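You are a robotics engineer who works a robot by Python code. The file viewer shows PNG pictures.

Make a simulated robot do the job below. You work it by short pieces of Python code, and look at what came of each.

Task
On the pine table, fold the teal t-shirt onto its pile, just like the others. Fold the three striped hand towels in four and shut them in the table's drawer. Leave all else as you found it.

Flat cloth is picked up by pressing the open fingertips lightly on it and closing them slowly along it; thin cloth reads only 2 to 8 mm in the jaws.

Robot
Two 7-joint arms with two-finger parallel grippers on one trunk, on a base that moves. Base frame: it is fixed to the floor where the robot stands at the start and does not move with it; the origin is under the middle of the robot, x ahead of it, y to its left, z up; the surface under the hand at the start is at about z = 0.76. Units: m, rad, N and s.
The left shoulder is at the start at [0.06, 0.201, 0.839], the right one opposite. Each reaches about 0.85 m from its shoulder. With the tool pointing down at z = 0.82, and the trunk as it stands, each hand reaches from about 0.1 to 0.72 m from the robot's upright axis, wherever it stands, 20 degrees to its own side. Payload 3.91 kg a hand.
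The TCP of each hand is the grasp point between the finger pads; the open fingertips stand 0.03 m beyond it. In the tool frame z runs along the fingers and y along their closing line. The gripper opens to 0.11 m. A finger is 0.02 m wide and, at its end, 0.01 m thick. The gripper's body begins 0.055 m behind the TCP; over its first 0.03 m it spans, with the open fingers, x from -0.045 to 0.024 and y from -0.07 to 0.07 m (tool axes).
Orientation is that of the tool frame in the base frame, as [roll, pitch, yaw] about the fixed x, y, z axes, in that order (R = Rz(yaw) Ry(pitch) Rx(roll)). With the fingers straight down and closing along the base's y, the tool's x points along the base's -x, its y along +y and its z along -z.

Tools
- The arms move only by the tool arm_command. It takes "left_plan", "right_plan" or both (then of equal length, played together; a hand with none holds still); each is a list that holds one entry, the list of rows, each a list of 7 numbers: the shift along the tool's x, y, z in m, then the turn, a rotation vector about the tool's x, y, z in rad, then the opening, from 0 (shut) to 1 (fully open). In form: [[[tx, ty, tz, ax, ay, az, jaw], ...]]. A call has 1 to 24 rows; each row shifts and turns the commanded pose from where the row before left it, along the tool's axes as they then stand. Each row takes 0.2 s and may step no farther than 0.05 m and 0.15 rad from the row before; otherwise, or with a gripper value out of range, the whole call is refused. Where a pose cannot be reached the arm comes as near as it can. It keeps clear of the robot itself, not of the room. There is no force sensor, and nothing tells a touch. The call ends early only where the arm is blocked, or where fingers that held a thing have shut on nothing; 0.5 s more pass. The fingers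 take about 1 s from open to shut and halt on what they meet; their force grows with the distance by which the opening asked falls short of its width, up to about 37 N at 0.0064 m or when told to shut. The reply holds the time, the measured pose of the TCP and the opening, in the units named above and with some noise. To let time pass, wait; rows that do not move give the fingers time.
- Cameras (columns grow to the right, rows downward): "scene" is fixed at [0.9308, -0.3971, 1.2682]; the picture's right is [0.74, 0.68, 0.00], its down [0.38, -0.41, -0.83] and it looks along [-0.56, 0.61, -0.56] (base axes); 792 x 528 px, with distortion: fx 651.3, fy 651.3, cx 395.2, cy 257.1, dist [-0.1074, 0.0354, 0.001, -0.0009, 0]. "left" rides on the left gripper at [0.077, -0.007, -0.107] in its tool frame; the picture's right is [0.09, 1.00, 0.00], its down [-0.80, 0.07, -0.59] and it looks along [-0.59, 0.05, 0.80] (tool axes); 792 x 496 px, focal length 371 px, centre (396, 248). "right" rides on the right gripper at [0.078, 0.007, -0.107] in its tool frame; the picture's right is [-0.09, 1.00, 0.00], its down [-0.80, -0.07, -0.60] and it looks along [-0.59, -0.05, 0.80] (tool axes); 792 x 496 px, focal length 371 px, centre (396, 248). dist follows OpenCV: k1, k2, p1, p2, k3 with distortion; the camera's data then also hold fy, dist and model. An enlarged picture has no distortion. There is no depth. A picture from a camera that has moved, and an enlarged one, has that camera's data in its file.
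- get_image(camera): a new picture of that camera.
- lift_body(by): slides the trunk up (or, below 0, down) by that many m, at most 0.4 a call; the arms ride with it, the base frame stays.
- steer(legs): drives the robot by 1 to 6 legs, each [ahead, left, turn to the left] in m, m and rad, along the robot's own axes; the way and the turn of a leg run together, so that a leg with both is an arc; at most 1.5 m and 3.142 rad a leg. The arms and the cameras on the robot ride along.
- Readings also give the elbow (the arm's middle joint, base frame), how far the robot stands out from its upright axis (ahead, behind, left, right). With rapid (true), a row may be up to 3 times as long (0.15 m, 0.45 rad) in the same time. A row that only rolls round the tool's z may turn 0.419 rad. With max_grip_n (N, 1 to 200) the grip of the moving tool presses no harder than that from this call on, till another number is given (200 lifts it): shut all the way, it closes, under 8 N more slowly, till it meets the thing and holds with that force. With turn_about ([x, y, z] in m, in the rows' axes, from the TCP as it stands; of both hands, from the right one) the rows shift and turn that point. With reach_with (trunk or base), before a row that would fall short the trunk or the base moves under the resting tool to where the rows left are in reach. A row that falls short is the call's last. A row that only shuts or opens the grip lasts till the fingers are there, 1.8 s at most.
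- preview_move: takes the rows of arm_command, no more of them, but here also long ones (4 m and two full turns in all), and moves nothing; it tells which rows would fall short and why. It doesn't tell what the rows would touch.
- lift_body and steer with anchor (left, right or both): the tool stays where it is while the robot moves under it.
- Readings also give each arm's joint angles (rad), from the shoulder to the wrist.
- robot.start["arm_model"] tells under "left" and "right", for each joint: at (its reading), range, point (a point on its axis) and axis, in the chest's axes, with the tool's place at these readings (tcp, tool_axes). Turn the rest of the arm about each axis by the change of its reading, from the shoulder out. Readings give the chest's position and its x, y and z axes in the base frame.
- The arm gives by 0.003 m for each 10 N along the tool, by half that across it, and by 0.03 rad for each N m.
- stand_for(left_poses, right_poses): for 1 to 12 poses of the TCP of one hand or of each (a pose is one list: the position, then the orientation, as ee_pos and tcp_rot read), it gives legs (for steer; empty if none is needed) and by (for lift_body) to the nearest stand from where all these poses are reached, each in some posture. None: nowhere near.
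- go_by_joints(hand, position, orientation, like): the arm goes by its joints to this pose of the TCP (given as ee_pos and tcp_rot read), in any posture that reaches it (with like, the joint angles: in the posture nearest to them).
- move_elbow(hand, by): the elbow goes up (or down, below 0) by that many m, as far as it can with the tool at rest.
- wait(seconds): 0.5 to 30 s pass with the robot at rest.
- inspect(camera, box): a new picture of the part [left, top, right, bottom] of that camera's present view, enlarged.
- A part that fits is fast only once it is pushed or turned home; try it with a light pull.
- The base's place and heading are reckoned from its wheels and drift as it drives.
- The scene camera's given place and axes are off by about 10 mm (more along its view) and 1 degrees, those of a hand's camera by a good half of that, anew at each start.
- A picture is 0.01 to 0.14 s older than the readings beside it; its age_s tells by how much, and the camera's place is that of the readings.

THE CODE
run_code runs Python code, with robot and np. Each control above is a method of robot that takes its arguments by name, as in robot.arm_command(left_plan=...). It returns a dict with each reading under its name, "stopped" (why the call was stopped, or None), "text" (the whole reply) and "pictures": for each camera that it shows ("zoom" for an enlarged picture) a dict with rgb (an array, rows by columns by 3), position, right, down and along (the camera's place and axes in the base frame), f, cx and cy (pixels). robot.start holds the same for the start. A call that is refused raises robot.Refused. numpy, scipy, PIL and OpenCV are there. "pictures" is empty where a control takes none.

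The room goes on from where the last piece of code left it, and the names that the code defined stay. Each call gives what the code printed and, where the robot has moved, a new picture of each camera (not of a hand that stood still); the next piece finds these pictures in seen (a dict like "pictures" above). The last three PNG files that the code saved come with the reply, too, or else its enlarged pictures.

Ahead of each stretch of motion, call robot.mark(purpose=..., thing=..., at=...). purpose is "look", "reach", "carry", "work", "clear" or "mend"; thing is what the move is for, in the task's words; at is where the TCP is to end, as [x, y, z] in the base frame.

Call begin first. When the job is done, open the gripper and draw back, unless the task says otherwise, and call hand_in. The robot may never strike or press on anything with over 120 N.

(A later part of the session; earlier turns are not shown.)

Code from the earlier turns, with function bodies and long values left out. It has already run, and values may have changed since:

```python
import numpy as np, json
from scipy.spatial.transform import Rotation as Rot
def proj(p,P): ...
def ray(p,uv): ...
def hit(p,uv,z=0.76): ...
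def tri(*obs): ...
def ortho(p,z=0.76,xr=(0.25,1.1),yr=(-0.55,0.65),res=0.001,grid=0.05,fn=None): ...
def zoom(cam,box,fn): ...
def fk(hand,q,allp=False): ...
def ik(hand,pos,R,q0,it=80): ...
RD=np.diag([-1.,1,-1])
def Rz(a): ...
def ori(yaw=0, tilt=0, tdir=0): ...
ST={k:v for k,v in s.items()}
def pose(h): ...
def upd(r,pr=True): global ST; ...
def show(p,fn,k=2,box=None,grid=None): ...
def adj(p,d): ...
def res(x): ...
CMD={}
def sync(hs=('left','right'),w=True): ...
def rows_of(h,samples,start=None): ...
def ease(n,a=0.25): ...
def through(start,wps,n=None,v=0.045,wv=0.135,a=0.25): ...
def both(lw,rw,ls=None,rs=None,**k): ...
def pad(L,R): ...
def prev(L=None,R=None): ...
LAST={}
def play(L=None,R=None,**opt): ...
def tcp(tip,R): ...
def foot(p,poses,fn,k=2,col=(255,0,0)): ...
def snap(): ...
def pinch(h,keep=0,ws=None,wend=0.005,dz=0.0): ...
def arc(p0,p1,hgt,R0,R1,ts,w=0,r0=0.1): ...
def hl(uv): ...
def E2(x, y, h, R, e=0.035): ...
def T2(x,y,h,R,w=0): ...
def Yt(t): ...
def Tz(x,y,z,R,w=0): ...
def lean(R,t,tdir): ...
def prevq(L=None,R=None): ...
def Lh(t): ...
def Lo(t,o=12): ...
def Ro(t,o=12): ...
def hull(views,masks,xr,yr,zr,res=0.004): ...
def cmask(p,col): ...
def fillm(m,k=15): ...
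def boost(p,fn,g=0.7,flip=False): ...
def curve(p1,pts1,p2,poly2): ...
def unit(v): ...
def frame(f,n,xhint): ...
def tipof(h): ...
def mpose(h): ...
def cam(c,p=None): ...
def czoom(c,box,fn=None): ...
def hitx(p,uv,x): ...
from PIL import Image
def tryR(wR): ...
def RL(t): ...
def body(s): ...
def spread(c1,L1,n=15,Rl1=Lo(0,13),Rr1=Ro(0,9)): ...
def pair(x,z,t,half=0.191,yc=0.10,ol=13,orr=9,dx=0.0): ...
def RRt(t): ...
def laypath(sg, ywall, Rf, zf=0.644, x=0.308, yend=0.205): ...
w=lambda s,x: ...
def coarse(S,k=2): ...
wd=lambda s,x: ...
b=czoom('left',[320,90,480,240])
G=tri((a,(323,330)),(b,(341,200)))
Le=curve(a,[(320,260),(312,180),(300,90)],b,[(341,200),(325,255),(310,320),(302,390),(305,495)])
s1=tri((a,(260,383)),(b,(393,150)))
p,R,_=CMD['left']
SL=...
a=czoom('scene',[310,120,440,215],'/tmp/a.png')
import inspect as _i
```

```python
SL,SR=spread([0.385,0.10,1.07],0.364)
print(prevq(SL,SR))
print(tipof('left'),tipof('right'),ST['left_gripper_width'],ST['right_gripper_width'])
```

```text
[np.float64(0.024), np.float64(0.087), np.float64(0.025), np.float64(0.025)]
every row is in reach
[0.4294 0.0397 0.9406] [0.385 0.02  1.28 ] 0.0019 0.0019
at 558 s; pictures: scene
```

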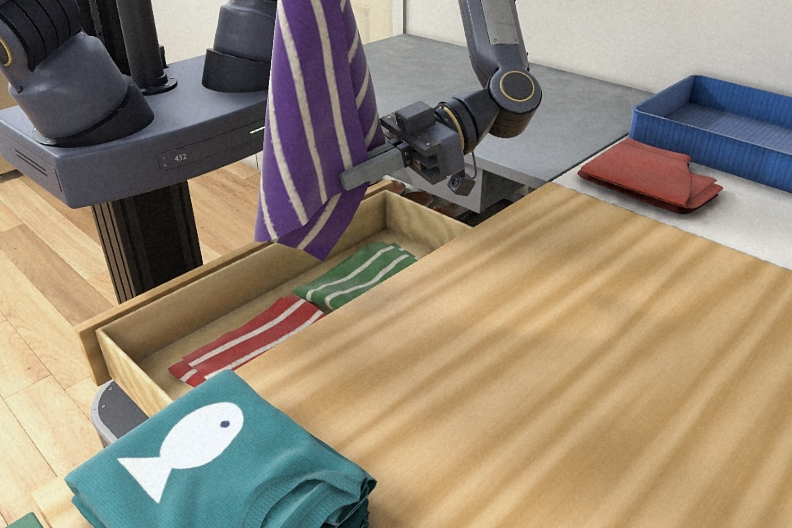

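```python
robot.mark(purpose='work',thing='purple striped hand towel',at=[float(v) for v in SR[-1][0]])
r=play(SL,SR);snap()
print(ST['left_joints'] if 'left_joints' in ST else [k for k in ST])
```

```text
t 562.5 stop None | L [0.3861, 0.2879, 1.0988] 0.0019 | R [0.3852, -0.086, 1.0996] 0.0019
   left err mm [ 1.1 -0.8 -0.4] rot [-0.2  0.2 -0.3]
   right err mm [ 0.2  0.7 -0. ] rot [ 0.1 -0.   0.2]
['stopped', 'text', 'time', 'left_ee_pos', 'left_tcp_rot', 'left_gripper_width', 'left_joint angles', 'left_elbow', 'right_ee_pos', 'right_tcp_rot', 'right_gripper_width', 'right_joint angles', 'right_elbow', 'trunk travel left (down, up)', 'robot x, y, heading', 'stands out', 'chest position', 'chest axes', 'pictures', 'arm_model', "left joints allow a turn about the tool's z of", "right joints allow a turn about the tool's z of"]
at 563 s; pictures: scene, right, left
```

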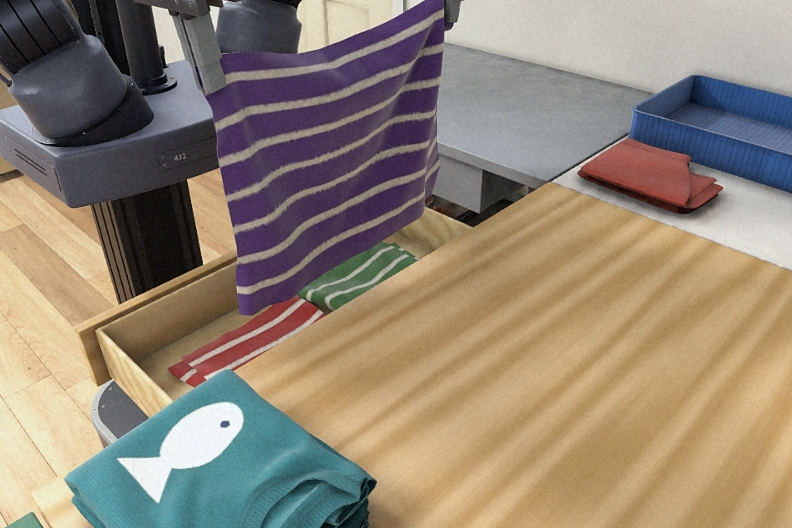

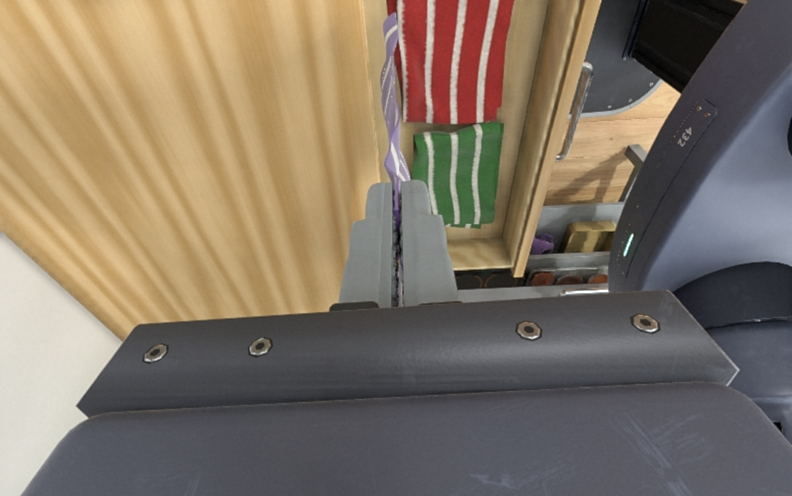

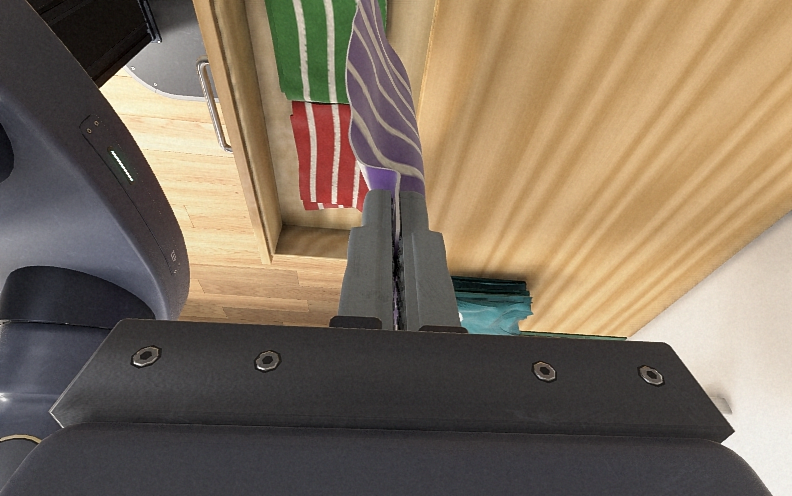

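```python
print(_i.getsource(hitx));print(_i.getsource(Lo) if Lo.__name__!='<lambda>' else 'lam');
p=LAST['scene']
for uv in [(222,53),(300,51),(350,37),(400,17),(440,0),(240,315),(330,272),(420,218),(437,200),(207,95),(447,25)]:
    print(uv,np.round(hitx(p,uv,0.385),3))
z=czoom('scene',[170,0,500,330],'z.png')
print(ST['left_joint angles'],ST['right_joint angles'])
```

```text
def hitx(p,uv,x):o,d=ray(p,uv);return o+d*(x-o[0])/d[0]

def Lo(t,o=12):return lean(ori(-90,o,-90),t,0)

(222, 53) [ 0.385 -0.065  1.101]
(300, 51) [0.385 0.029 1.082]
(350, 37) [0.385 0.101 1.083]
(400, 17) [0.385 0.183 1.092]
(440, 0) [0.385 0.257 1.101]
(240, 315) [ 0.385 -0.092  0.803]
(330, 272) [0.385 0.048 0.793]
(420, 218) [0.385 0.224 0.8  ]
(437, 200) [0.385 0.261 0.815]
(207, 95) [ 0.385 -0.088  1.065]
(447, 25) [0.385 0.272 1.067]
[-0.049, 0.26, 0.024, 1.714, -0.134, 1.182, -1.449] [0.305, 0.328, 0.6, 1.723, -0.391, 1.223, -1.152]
at 565 s; pictures: z.png
```

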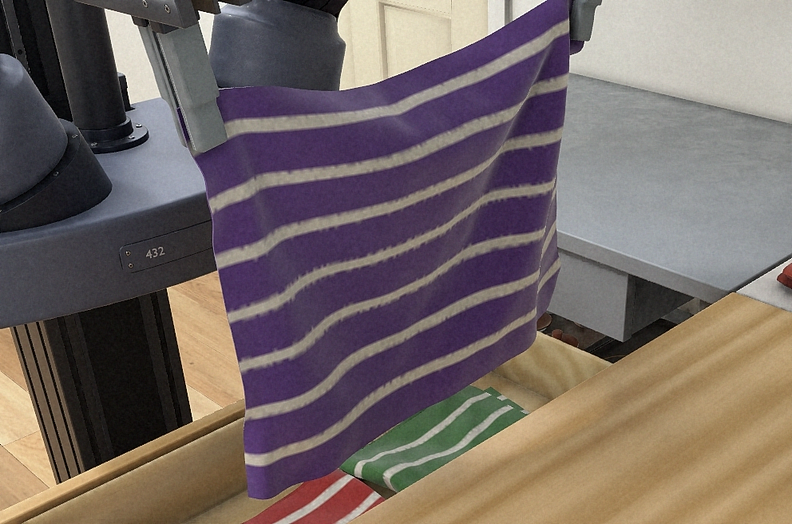

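```python
a=pair(0.372,1.04,0,0.187,ol=9,orr=4);b=pair(0.368,0.995,0,0.188,ol=7,orr=2)
L,R=both([a[0],b[0]],[a[1],b[1]],v=0.028)
print(len(L),prevq(L,R))
robot.mark(purpose='work',thing='purple striped hand towel',at=[float(v) for v in R[-1][0]])
r=play(L,R);snap()
z=czoom('scene',[170,40,500,400],'z.png')
```

```text
4 every row is in reach
t 565.8 stop None | L [0.3686, 0.2906, 1.0241] 0.0019 | R [0.3671, -0.0881, 1.0244] 0.0019
   left err mm [ 0.6 -1.1 -0.7] rot [ 0.   0.1 -0.2]
   right err mm [-0.9  0.9 -0.6] rot [0.1 0.1 0.3]
at 567 s; pictures: scene, right, left, z.png
```

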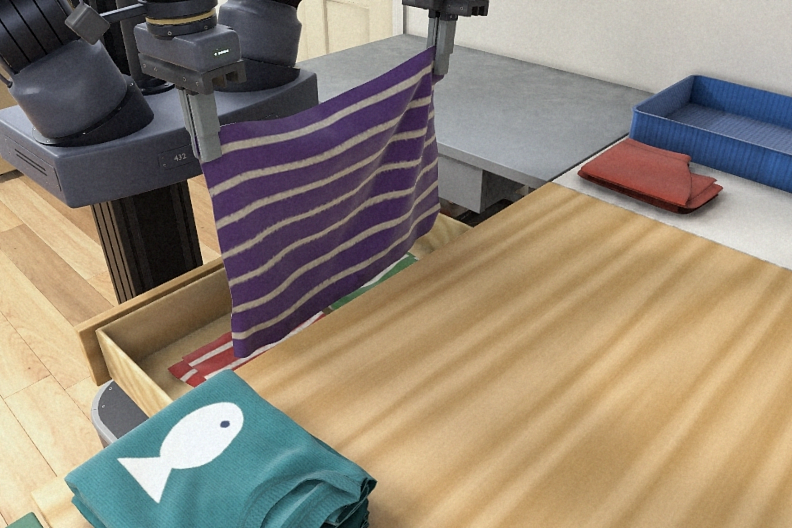

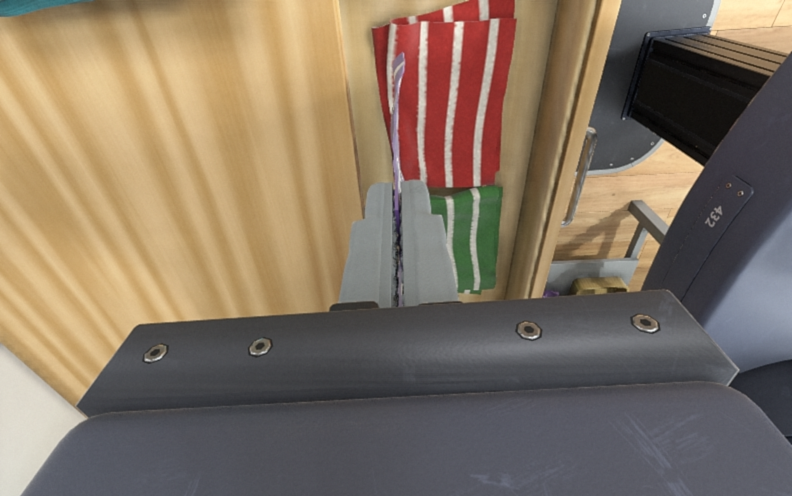

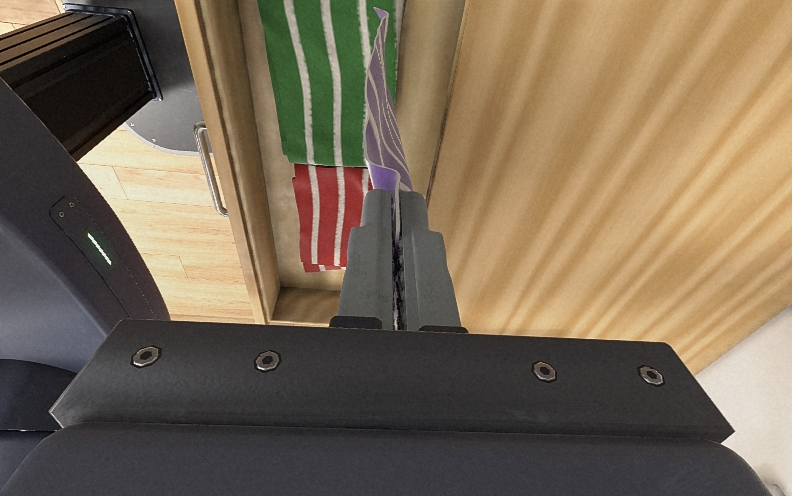

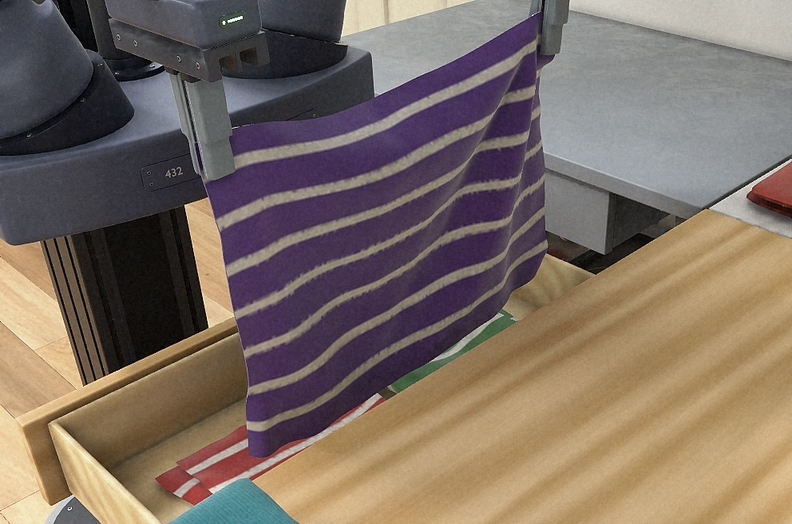

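```python
for uv in [(232,128),(280,123),(320,115),(360,101),(420,72),(480,42),(530,16),(250,457),(330,425),(420,372),(500,310),(547,250),(552,58)]:
    print(uv,np.round(hitx(z,uv,0.368),3))
z2=czoom('scene',[390,20,480,110],'z.png')
```

```text
(232, 128) [ 0.368 -0.069  1.023]
(280, 123) [ 0.368 -0.028  1.016]
(320, 115) [0.368 0.008 1.011]
(360, 101) [0.368 0.048 1.012]
(420, 72) [0.368 0.114 1.019]
(480, 42) [0.368 0.186 1.028]
(530, 16) [0.368 0.252 1.037]
(250, 457) [ 0.368 -0.103  0.738]
(330, 425) [ 0.368 -0.018  0.722]
(420, 372) [0.368 0.095 0.721]
(500, 310) [0.368 0.213 0.739]
(547, 250) [0.368 0.288 0.78 ]
(552, 58) [0.368 0.286 0.991]
at 569 s; pictures: z.png
```

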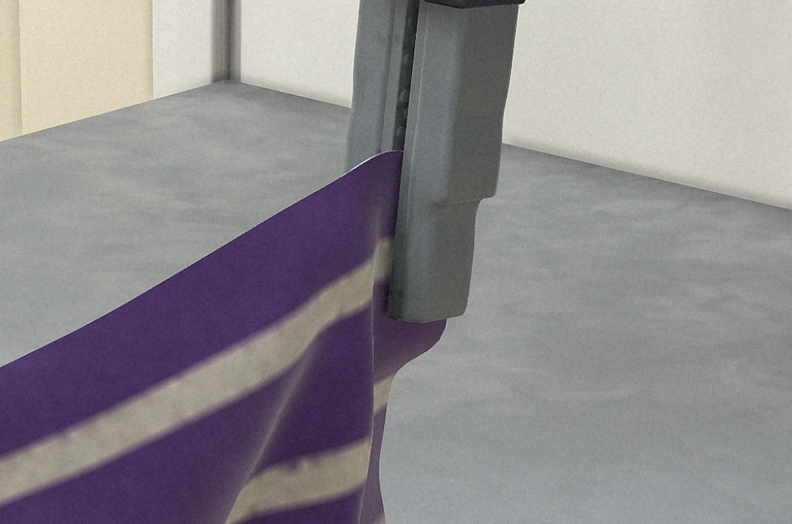

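```python
def pair2(x,z,t,half=0.188,yc=0.10,ol=14,orr=2,bl=0.014,br=-0.002,zmin=0.776,dx=0):
    l,r_=pair(x,z,t,half,yc,ol,orr,dx)
    d=np.array([np.sin(np.radians(t)),0,-np.cos(np.radians(t))])
    out=[]
    for s,b in((l,bl),(r_,br)):
        p=s[0]+b*d;tz=(p+0.03*s[1][:,2])[2]
        if tz<zmin:p=p+np.array([0,0,zmin-tz])
        out.append((p,s[1],s[2]))
    return out
W=[pair2(0.44,0.984,0),pair2(0.505,0.962,0),pair2(0.565,0.93,2),pair2(0.615,0.897,6),pair2(0.648,0.872,11)]
L,R=both([w[0] for w in W],[w[1] for w in W],v=0.028)
print(len(L),prevq(L,R))
```

```text
13 every row is in reach
at 569 s; pictures: scene
```

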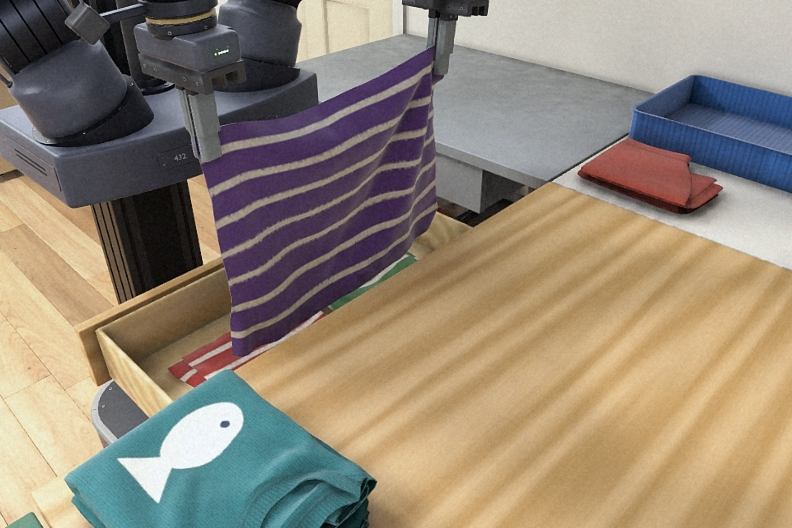

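```python
robot.mark(purpose='work',thing='purple striped hand towel',at=[float(v) for v in R[-1][0]])
r=play(L,R);snap()
a=ortho(LAST['left'],0.758,(0.36,0.72),(-0.16,0.38),res=0.0007,grid=0.05)
b=ortho(LAST['right'],0.758,(0.36,0.72),(-0.16,0.38),res=0.0007,grid=0.05)
Image.fromarray(np.vstack([a,b])).save('o.png')
```

```text
t 571.7 stop None | L [0.6461, 0.2939, 0.8862] 0.0019 | R [0.6418, -0.088, 0.9039] 0.0019
   left err mm [ 1.  -1.4 -0.6] rot [-0.2 -0.2 -0.1]
   right err mm [-0.1  1.   0.5] rot [-0.1  0.  -0.1]
at 572 s; pictures: scene, right, left, o.png
```

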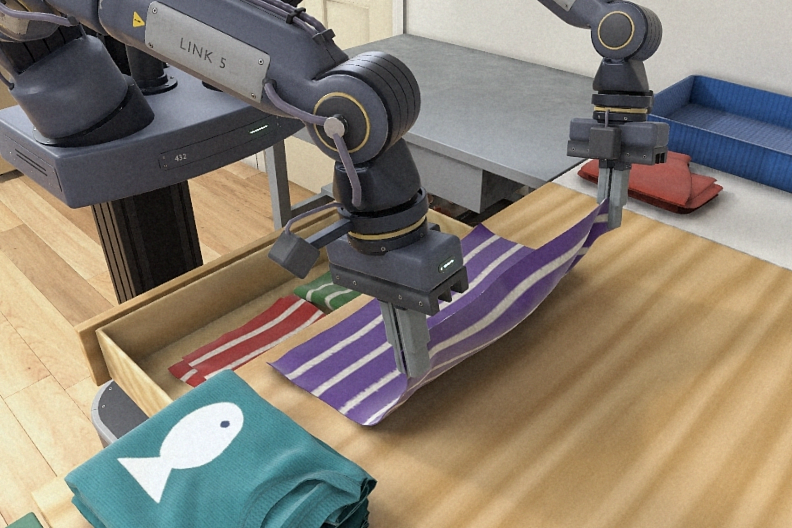

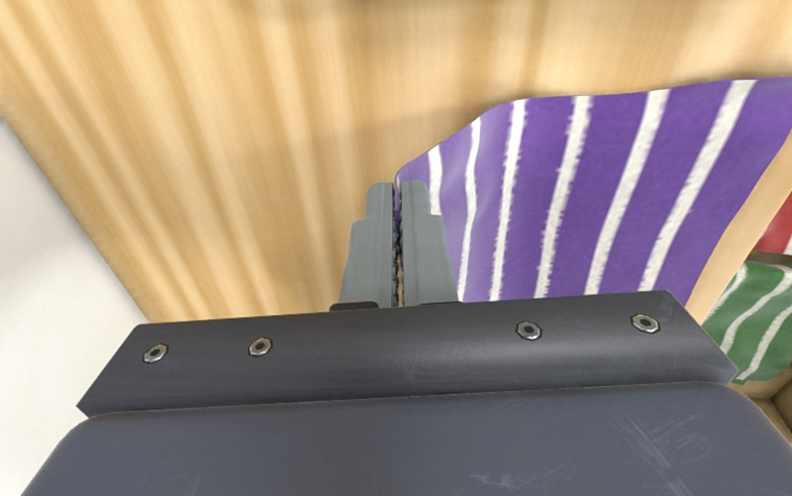

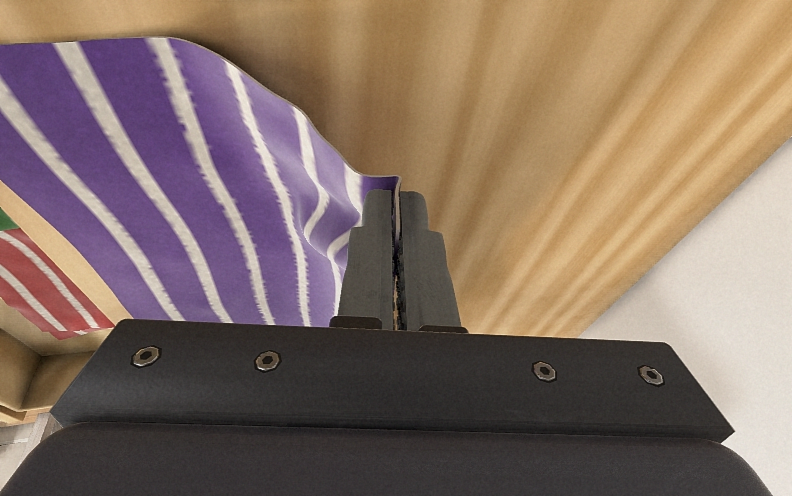

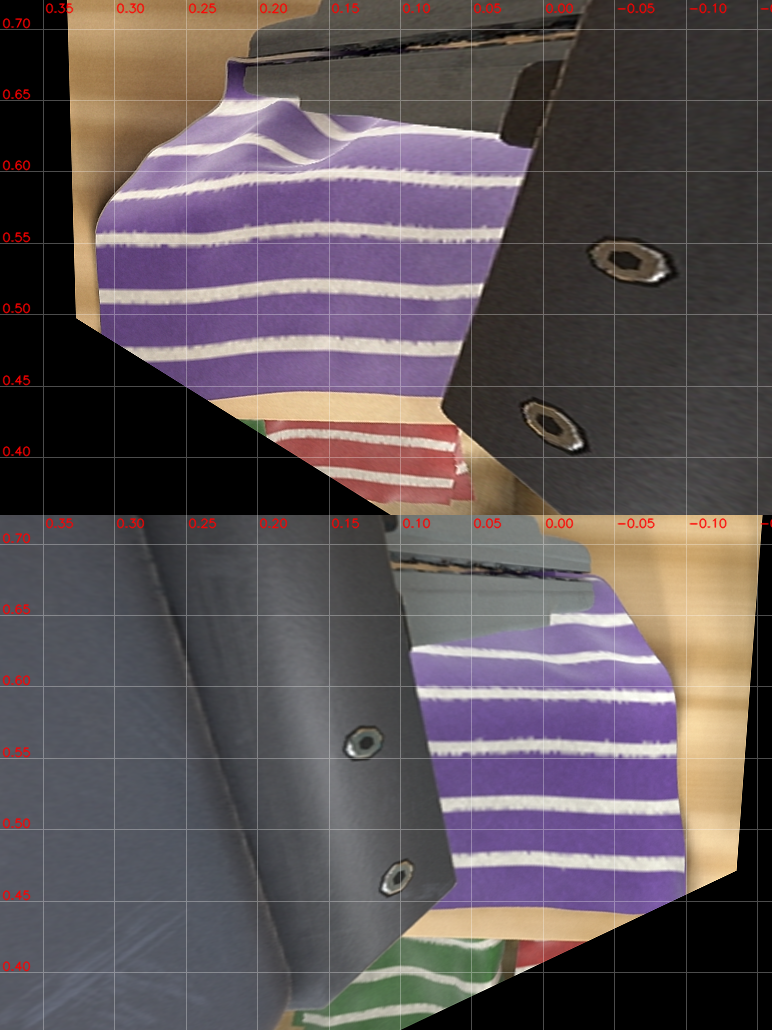

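```python
kw=dict(yc=0.1035,half=0.188,ol=13)
W=[pair2(0.62,0.846,21,**kw),pair2(0.567,0.823,32,**kw),pair2(0.512,0.799,44,**kw),pair2(0.467,0.777,54,**kw)]
L,R=both([w[0] for w in W],[w[1] for w in W],v=0.028)
t=prevq(L,R);print(len(L),t)
if 'every row' in t:
    robot.mark(purpose='work',thing='purple striped hand towel',at=[float(v) for v in R[-1][0]])
    r=play(L,R);snap()
    a=ortho(LAST['left'],0.76,(0.36,0.68),(-0.16,0.38),res=0.0007,grid=0.05)
    b=ortho(LAST['right'],0.76,(0.36,0.68),(-0.16,0.38),res=0.0007,grid=0.05)
    Image.fromarray(np.vstack([a,b])).save('o.png')
    z=czoom('scene',[230,170,630,440],'z.png')
```

```text
10 every row is in reach
t 575.0 stop None | L [0.455, 0.297, 0.7923] 0.0019 | R [0.4408, -0.0843, 0.7963] 0.0019
   left err mm [ 0.3 -1.2 -0.9] rot [-0.  -0.1 -0.1]
   right err mm [-0.3  1.2  0.5] rot [-0.1  0.1  0.3]
at 575 s; pictures: scene, right, left, o.png, z.png
```

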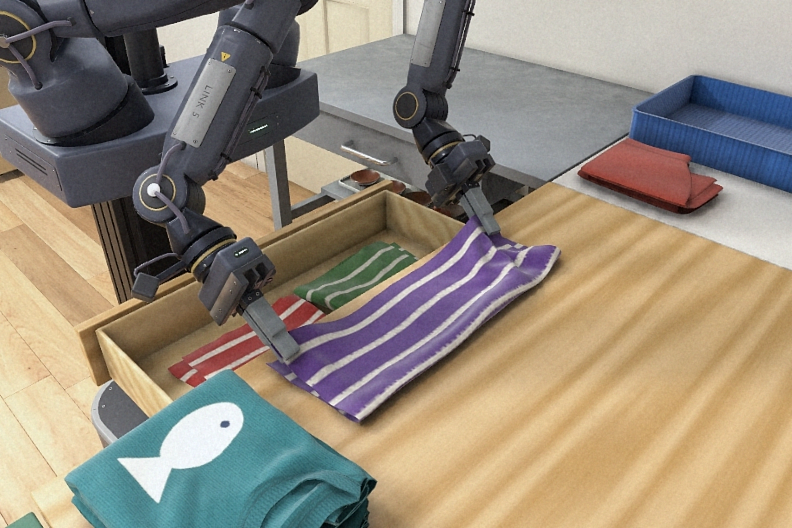

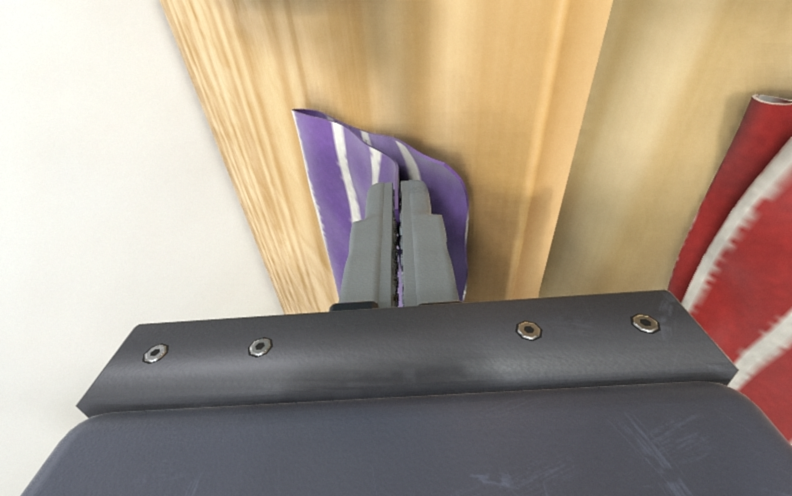

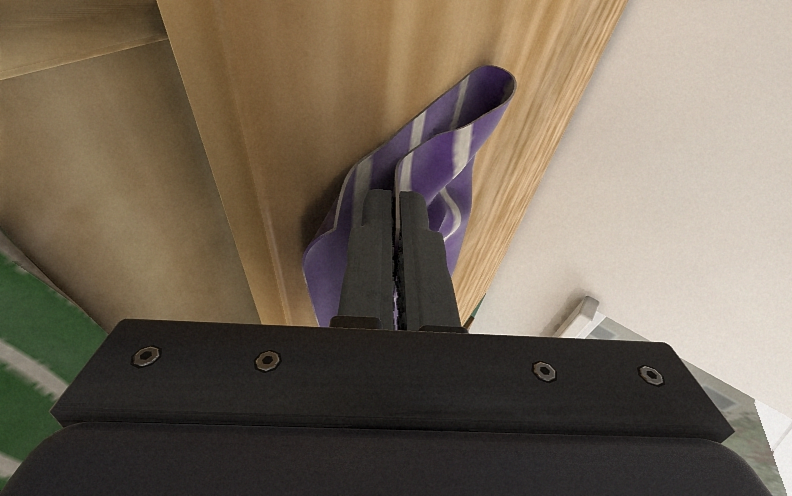

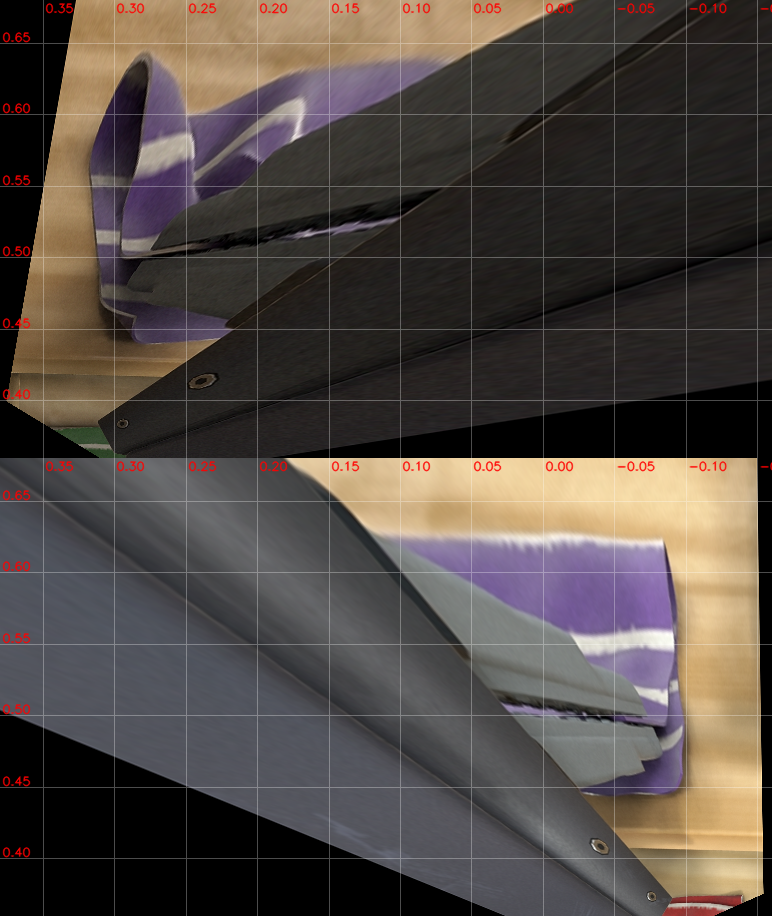

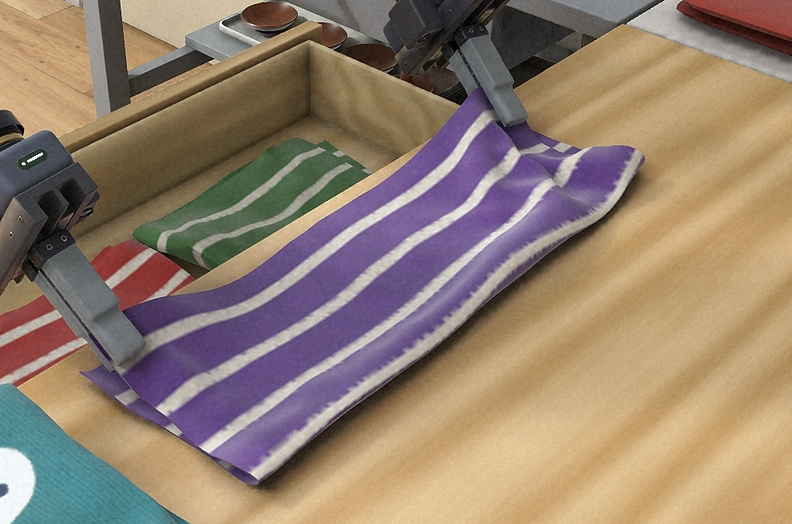

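```python
for uv,zz in [((270,268),0.762),((330,218),0.764),((200,290),0.762),((400,180),0.77),((80,372),0.757),((258,485),0.76),((645,152),0.775),((450,335),0.77),((590,150),0.762)]:
    print(uv,np.round(hit(z,uv,zz),3))
ortho(z,0.762,(0.38,0.68),(-0.16,0.38),res=0.0006,grid=0.05,fn='o.png');
z2=czoom('scene',[440,200,575,290],'z2.png')
```

```text
(270, 268) [0.446 0.051 0.762]
(330, 218) [0.438 0.118 0.764]
(200, 290) [0.429 0.003 0.762]
(400, 180) [0.448 0.181 0.77 ]
(80, 372) [ 0.43  -0.095  0.757]
(258, 485) [ 0.576 -0.086  0.76 ]
(645, 152) [0.562 0.327 0.775]
(450, 335) [0.582 0.071 0.77 ]
(590, 150) [0.52  0.32  0.762]
at 575 s; pictures: o.png, z2.png
```

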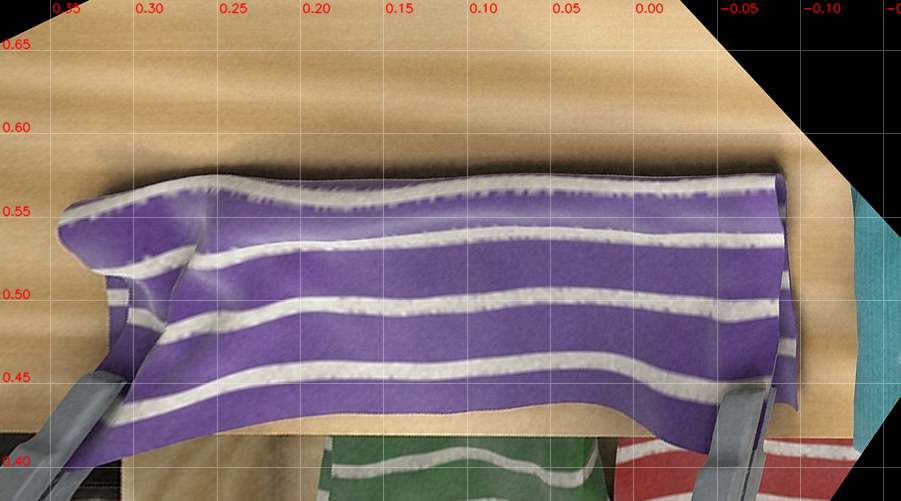

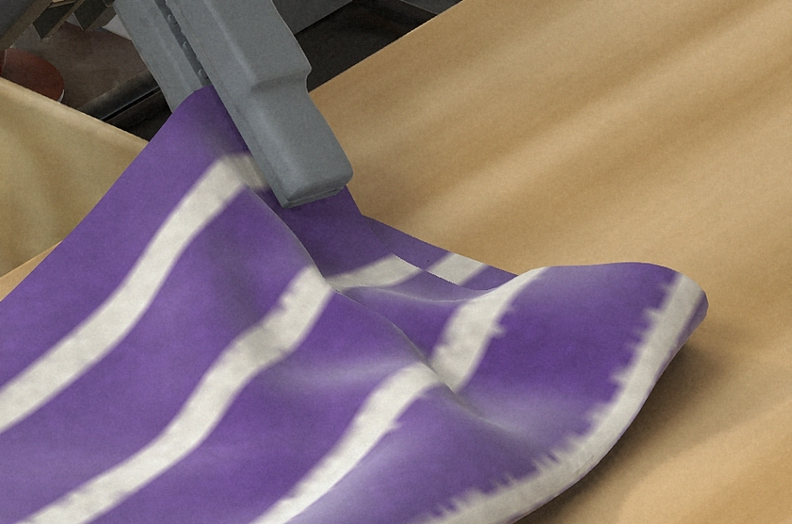

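```python
l0,r0=CMD['left'],CMD['right']
def sh(s,dx,dz,w): return (s[0]+np.array([dx,0,dz]),s[1],w)
Lo_=[sh(l0,0,0.001,0.012),sh(l0,-0.001,0.003,0.02),sh(l0,-0.003,0.004,0.02)]
Ro_=[sh(r0,0,0.001,0.012),sh(r0,-0.001,0.003,0.02),sh(r0,-0.003,0.004,0.02)]
LW=[sh(l0,-0.03,0.012,0.02),sh(l0,-0.062,0.04,0.02),Tz(0.385,0.40,0.90,Lo(30,18),0.02),Tz(0.35,0.58,1.0,ori(-90,25,-90),0.02)]
RW=[sh(r0,-0.022,0.009,0.02),sh(r0,-0.05,0.035,0.02),Tz(0.42,-0.02,0.87,lean(ori(55,0,0),28,0),0.04),Tz(0.478,0.107,0.88,RD,0.055)]
L2,R2=both(LW,RW,ls=Lo_[-1],rs=Ro_[-1],v=0.04)
L=Lo_+L2;R=Ro_+R2
print(len(L))
print(prevq(L[:24],R[:24]))
print(np.round(Rot.from_matrix(r0[1]).as_euler('xyz',degrees=True)),np.round(Rot.from_matrix(lean(ori(55,0,0),28,0)).as_euler('xyz',degrees=True)),np.round(r0[1],2))
for s,t_ in zip(L,R): print(np.round(s[0]+0.03*s[1][:,2],3),np.round(t_[0]+0.03*t_[1][:,2],3))
```

```text
21
every row is in reach
[-126.    1.  -88.] [-156.   16. -122.] [[ 0.03 -0.59  0.81]
 [-1.    0.    0.03]
 [-0.02 -0.81 -0.59]]
[0.478 0.292 0.777] [ 0.465 -0.085  0.779]
[0.477 0.292 0.779] [ 0.464 -0.085  0.781]
[0.475 0.292 0.78 ] [ 0.462 -0.085  0.782]
[0.465 0.292 0.782] [ 0.448 -0.085  0.785]
[0.45  0.292 0.787] [ 0.427 -0.085  0.798]
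[0.43  0.292 0.8  ] [ 0.415 -0.084  0.817]
[0.415 0.292 0.819] [ 0.415 -0.08   0.832]
[0.407 0.301 0.835] [ 0.415 -0.071  0.844]
[0.4   0.32  0.852] [ 0.416 -0.058  0.855]
[0.395 0.346 0.868] [ 0.417 -0.043  0.863]
[0.39  0.373 0.884] [ 0.419 -0.028  0.868]
[0.385 0.398 0.899] [ 0.421 -0.015  0.871]
[0.38  0.42  0.913] [ 0.425 -0.002  0.873]
[0.375 0.443 0.927] [0.43  0.012 0.875]
[0.371 0.466 0.941] [0.436 0.027 0.876]
[0.366 0.489 0.954] [0.443 0.042 0.878]
[0.361 0.513 0.967] [0.451 0.058 0.879]
[0.357 0.537 0.98 ] [0.46  0.075 0.879]
[0.354 0.557 0.989] [0.468 0.09  0.88 ]
[0.351 0.571 0.996] [0.474 0.1   0.88 ]
[0.35 0.58 1.  ] [0.478 0.107 0.88 ]
at 575 s; pictures: scene
```

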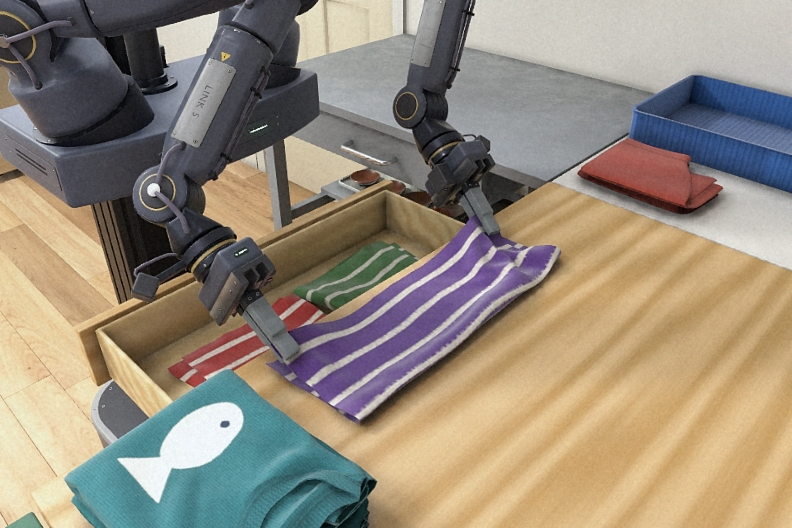

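```python
robot.mark(purpose='clear',thing='purple striped hand towel',at=[float(v) for v in R[-1][0]])
r=play(L,R);snap()
print(ST['left_joint angles'],ST['right_joint angles'])
z=czoom('scene',[230,170,630,440],'z.png')
a=ortho(LAST['right'],0.762,(0.38,0.66),(-0.16,0.38),res=0.0006,grid=0.05)
b=ortho(z,0.762,(0.38,0.66),(-0.16,0.38),res=0.0006,grid=0.05)
Image.fromarray(np.vstack([a,b])).save('o.png')
```

```text
t 580.7 stop None | L [0.3511, 0.5933, 1.0255] 0.0199 | R [0.478, 0.1082, 0.9102] 0.0546
   left err mm [ 1.1  0.6 -1.7] rot [-0.1 -0.1  0.1]
   right err mm [0.  1.2 0.2] rot [-0.1  0.  -0.1]
[1.4, 0.757, 1.196, 1.251, -0.609, 1.581, -1.887] [-0.719, 1.122, -0.501, 1.318, 0.168, 0.923, 0.339]
at 581 s; pictures: scene, right, left, z.png, o.png
```

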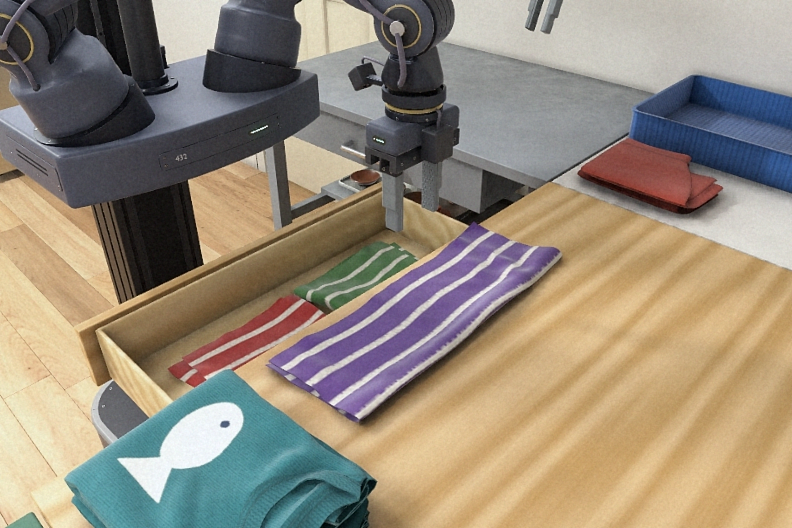

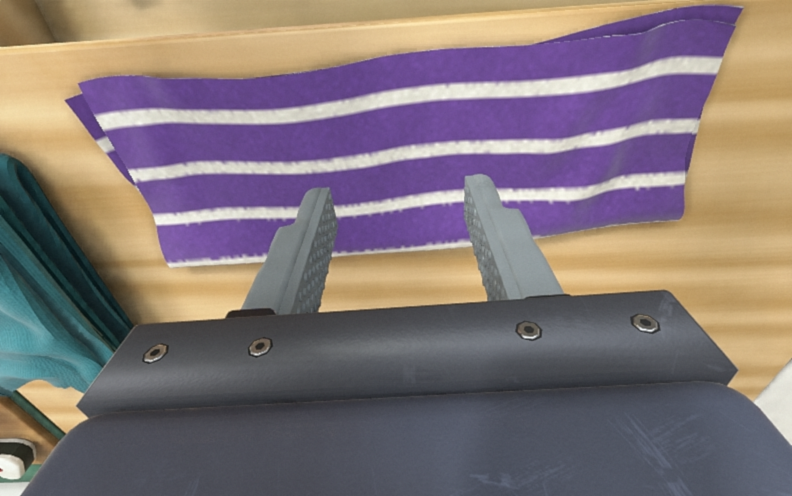

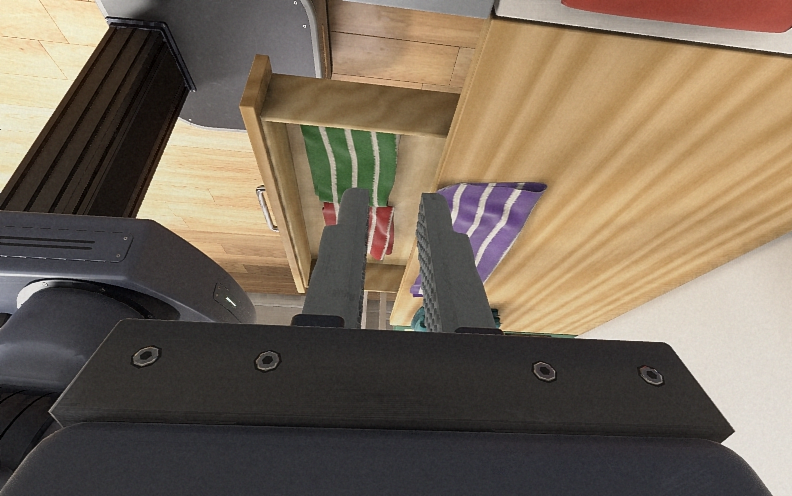

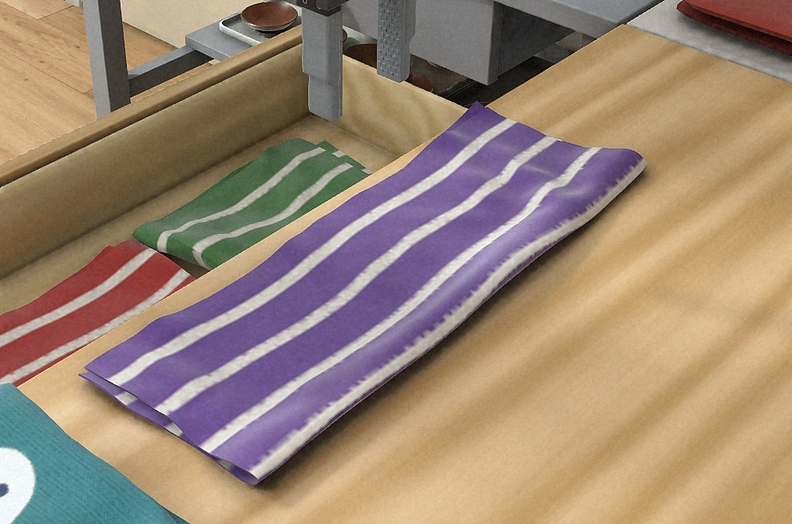

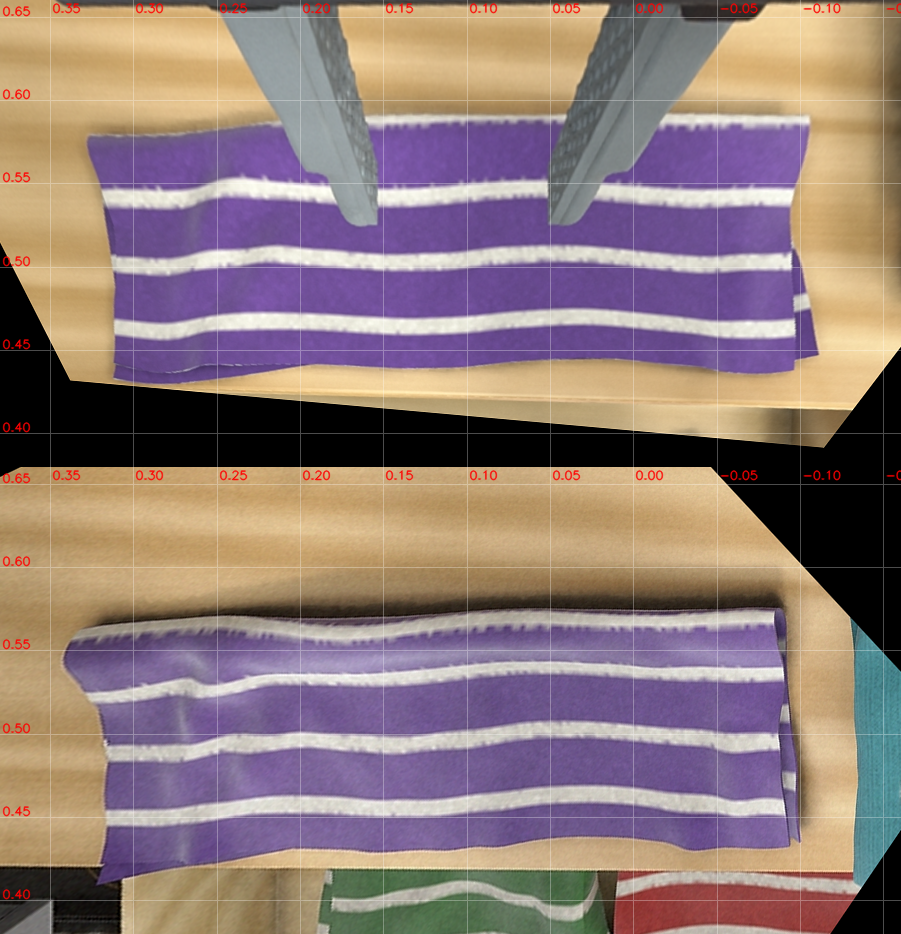

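```python
X,Y=0.516,0.1065
S=through(CMD['right'],[Tz(X-0.004,Y,0.81,RD,0.055),Tz(X,Y,0.772,RD,0.055)],v=0.04)
S+=[Tz(X,Y,0.762,RD,0.055),Tz(X,Y,0.7565,RD,0.055),Tz(X,Y,0.7565,RD,0.055)]
for w in np.linspace(0.055,0.021,8)[1:]: S.append(Tz(X,Y,0.7565,RD,w))
print(len(S),prevq(None,S))
robot.mark(purpose='reach',thing='purple striped hand towel',at=[float(v) for v in S[-1][0]])
r=play(None,S);snap()
z=czoom('scene',[340,220,520,340],'z.png')
```

```text
14 every row is in reach
t 583.8 stop None | L [0.3509, 0.5932, 1.0257] 0.0199 | R [0.5172, 0.1082, 0.7918] 0.0204
   right err mm [1.2 1.7 5.3] rot [ 0.1 -0.4  0. ]
at 584 s; pictures: scene, right, z.png
```

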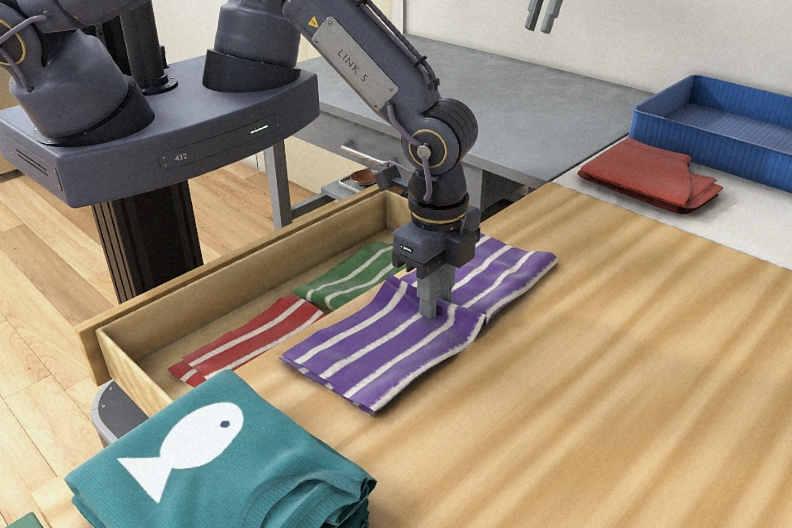

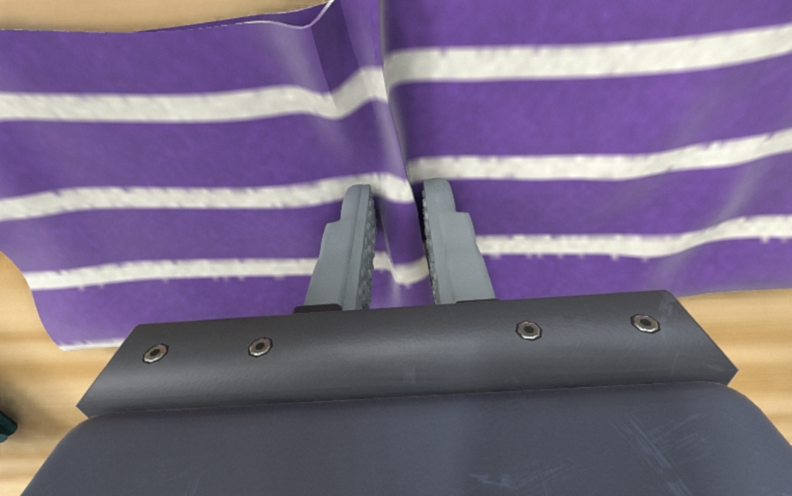

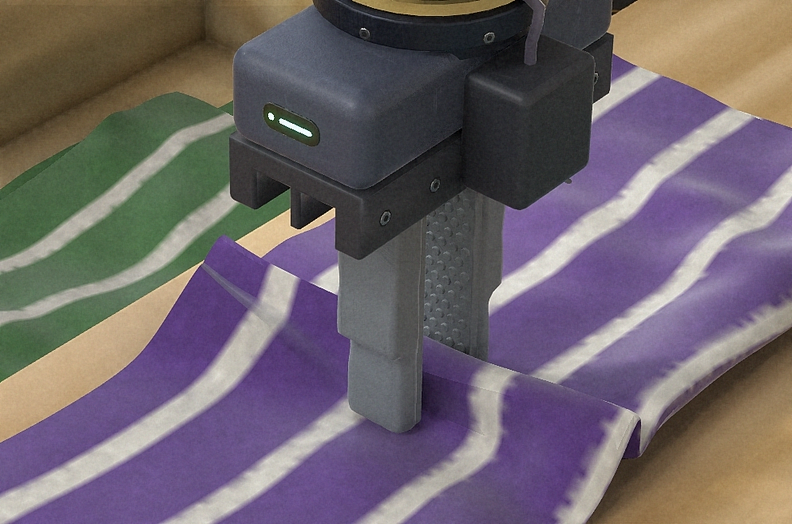

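```python
S=[Tz(X,Y,0.766,RD,0.021),Tz(X,Y,0.775,RD,0.024),Tz(X,Y,0.778,RD,0.045),Tz(X,Y,0.778,RD,0.066),Tz(X,Y,0.776,RD,0.066),Tz(X,Y,0.772,RD,0.066),Tz(X,Y,0.763,RD,0.066),Tz(X,Y,0.7565,RD,0.066),Tz(X,Y,0.7565,RD,0.066)]
for w in np.linspace(0.066,0.014,11)[1:]: S.append(Tz(X,Y,0.7565,RD,w))
S+=[Tz(X,Y,0.7565,RD,0),Tz(X,Y,0.7575,RD,0)]
print(len(S))
robot.mark(purpose='reach',thing='purple striped hand towel',at=[float(v) for v in S[-1][0]])
r=play(None,S);snap()
z=czoom('scene',[340,220,520,340],'z.png')
```

```text
21
t 591.9 stop None | L [0.3506, 0.593, 1.0258] 0.0199 | R [0.5174, 0.1091, 0.7919] 0.0066
   right err mm [1.4 2.6 4.4] rot [-0.2 -0.3  0.2]
at 592 s; pictures: scene, right, z.png
```

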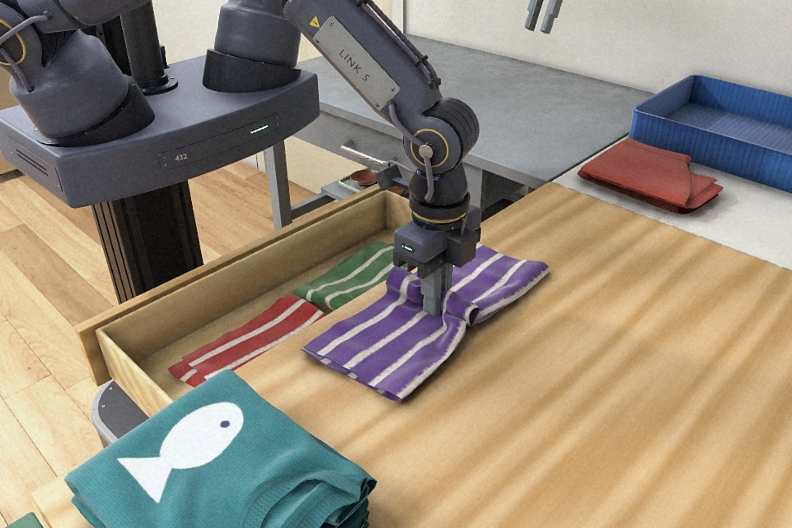

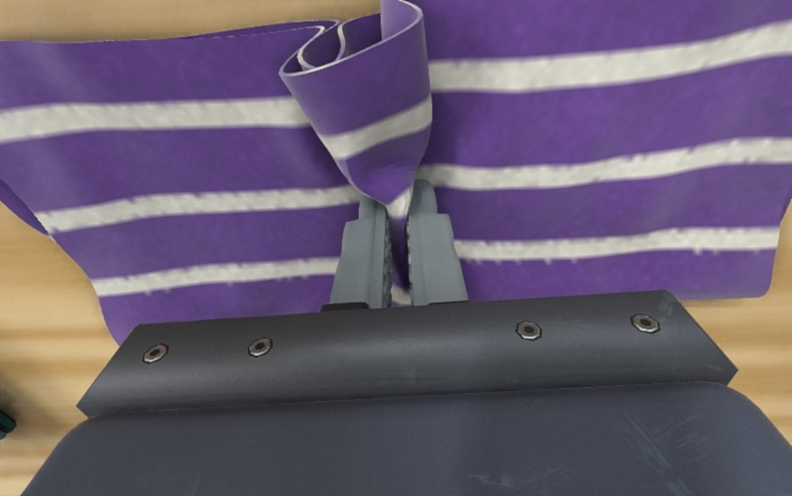

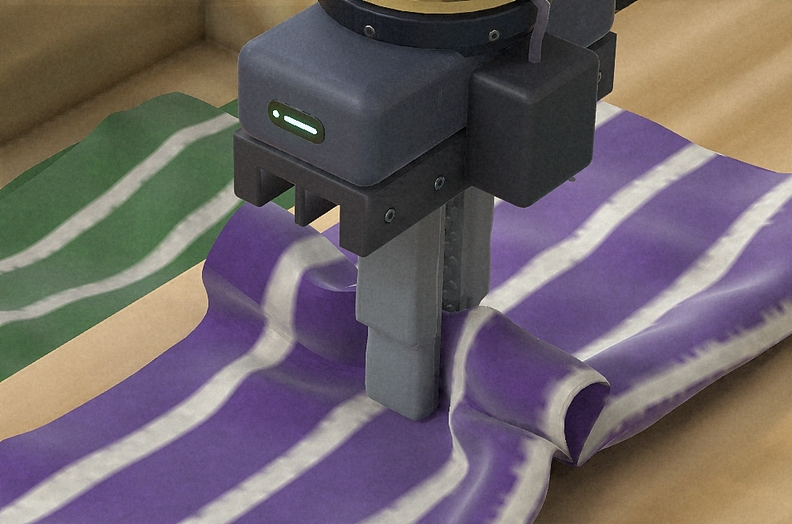

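```python
z=czoom('right',[240,0,520,230],'z.png');z2=czoom('scene',[425,280,500,335],'z2.png');z3=czoom('left',[400,150,580,310],'z3.png')
print(ST['right_gripper_width'])
```

```text
0.0066
at 592 s; pictures: z.png, z2.png, z3.png
```

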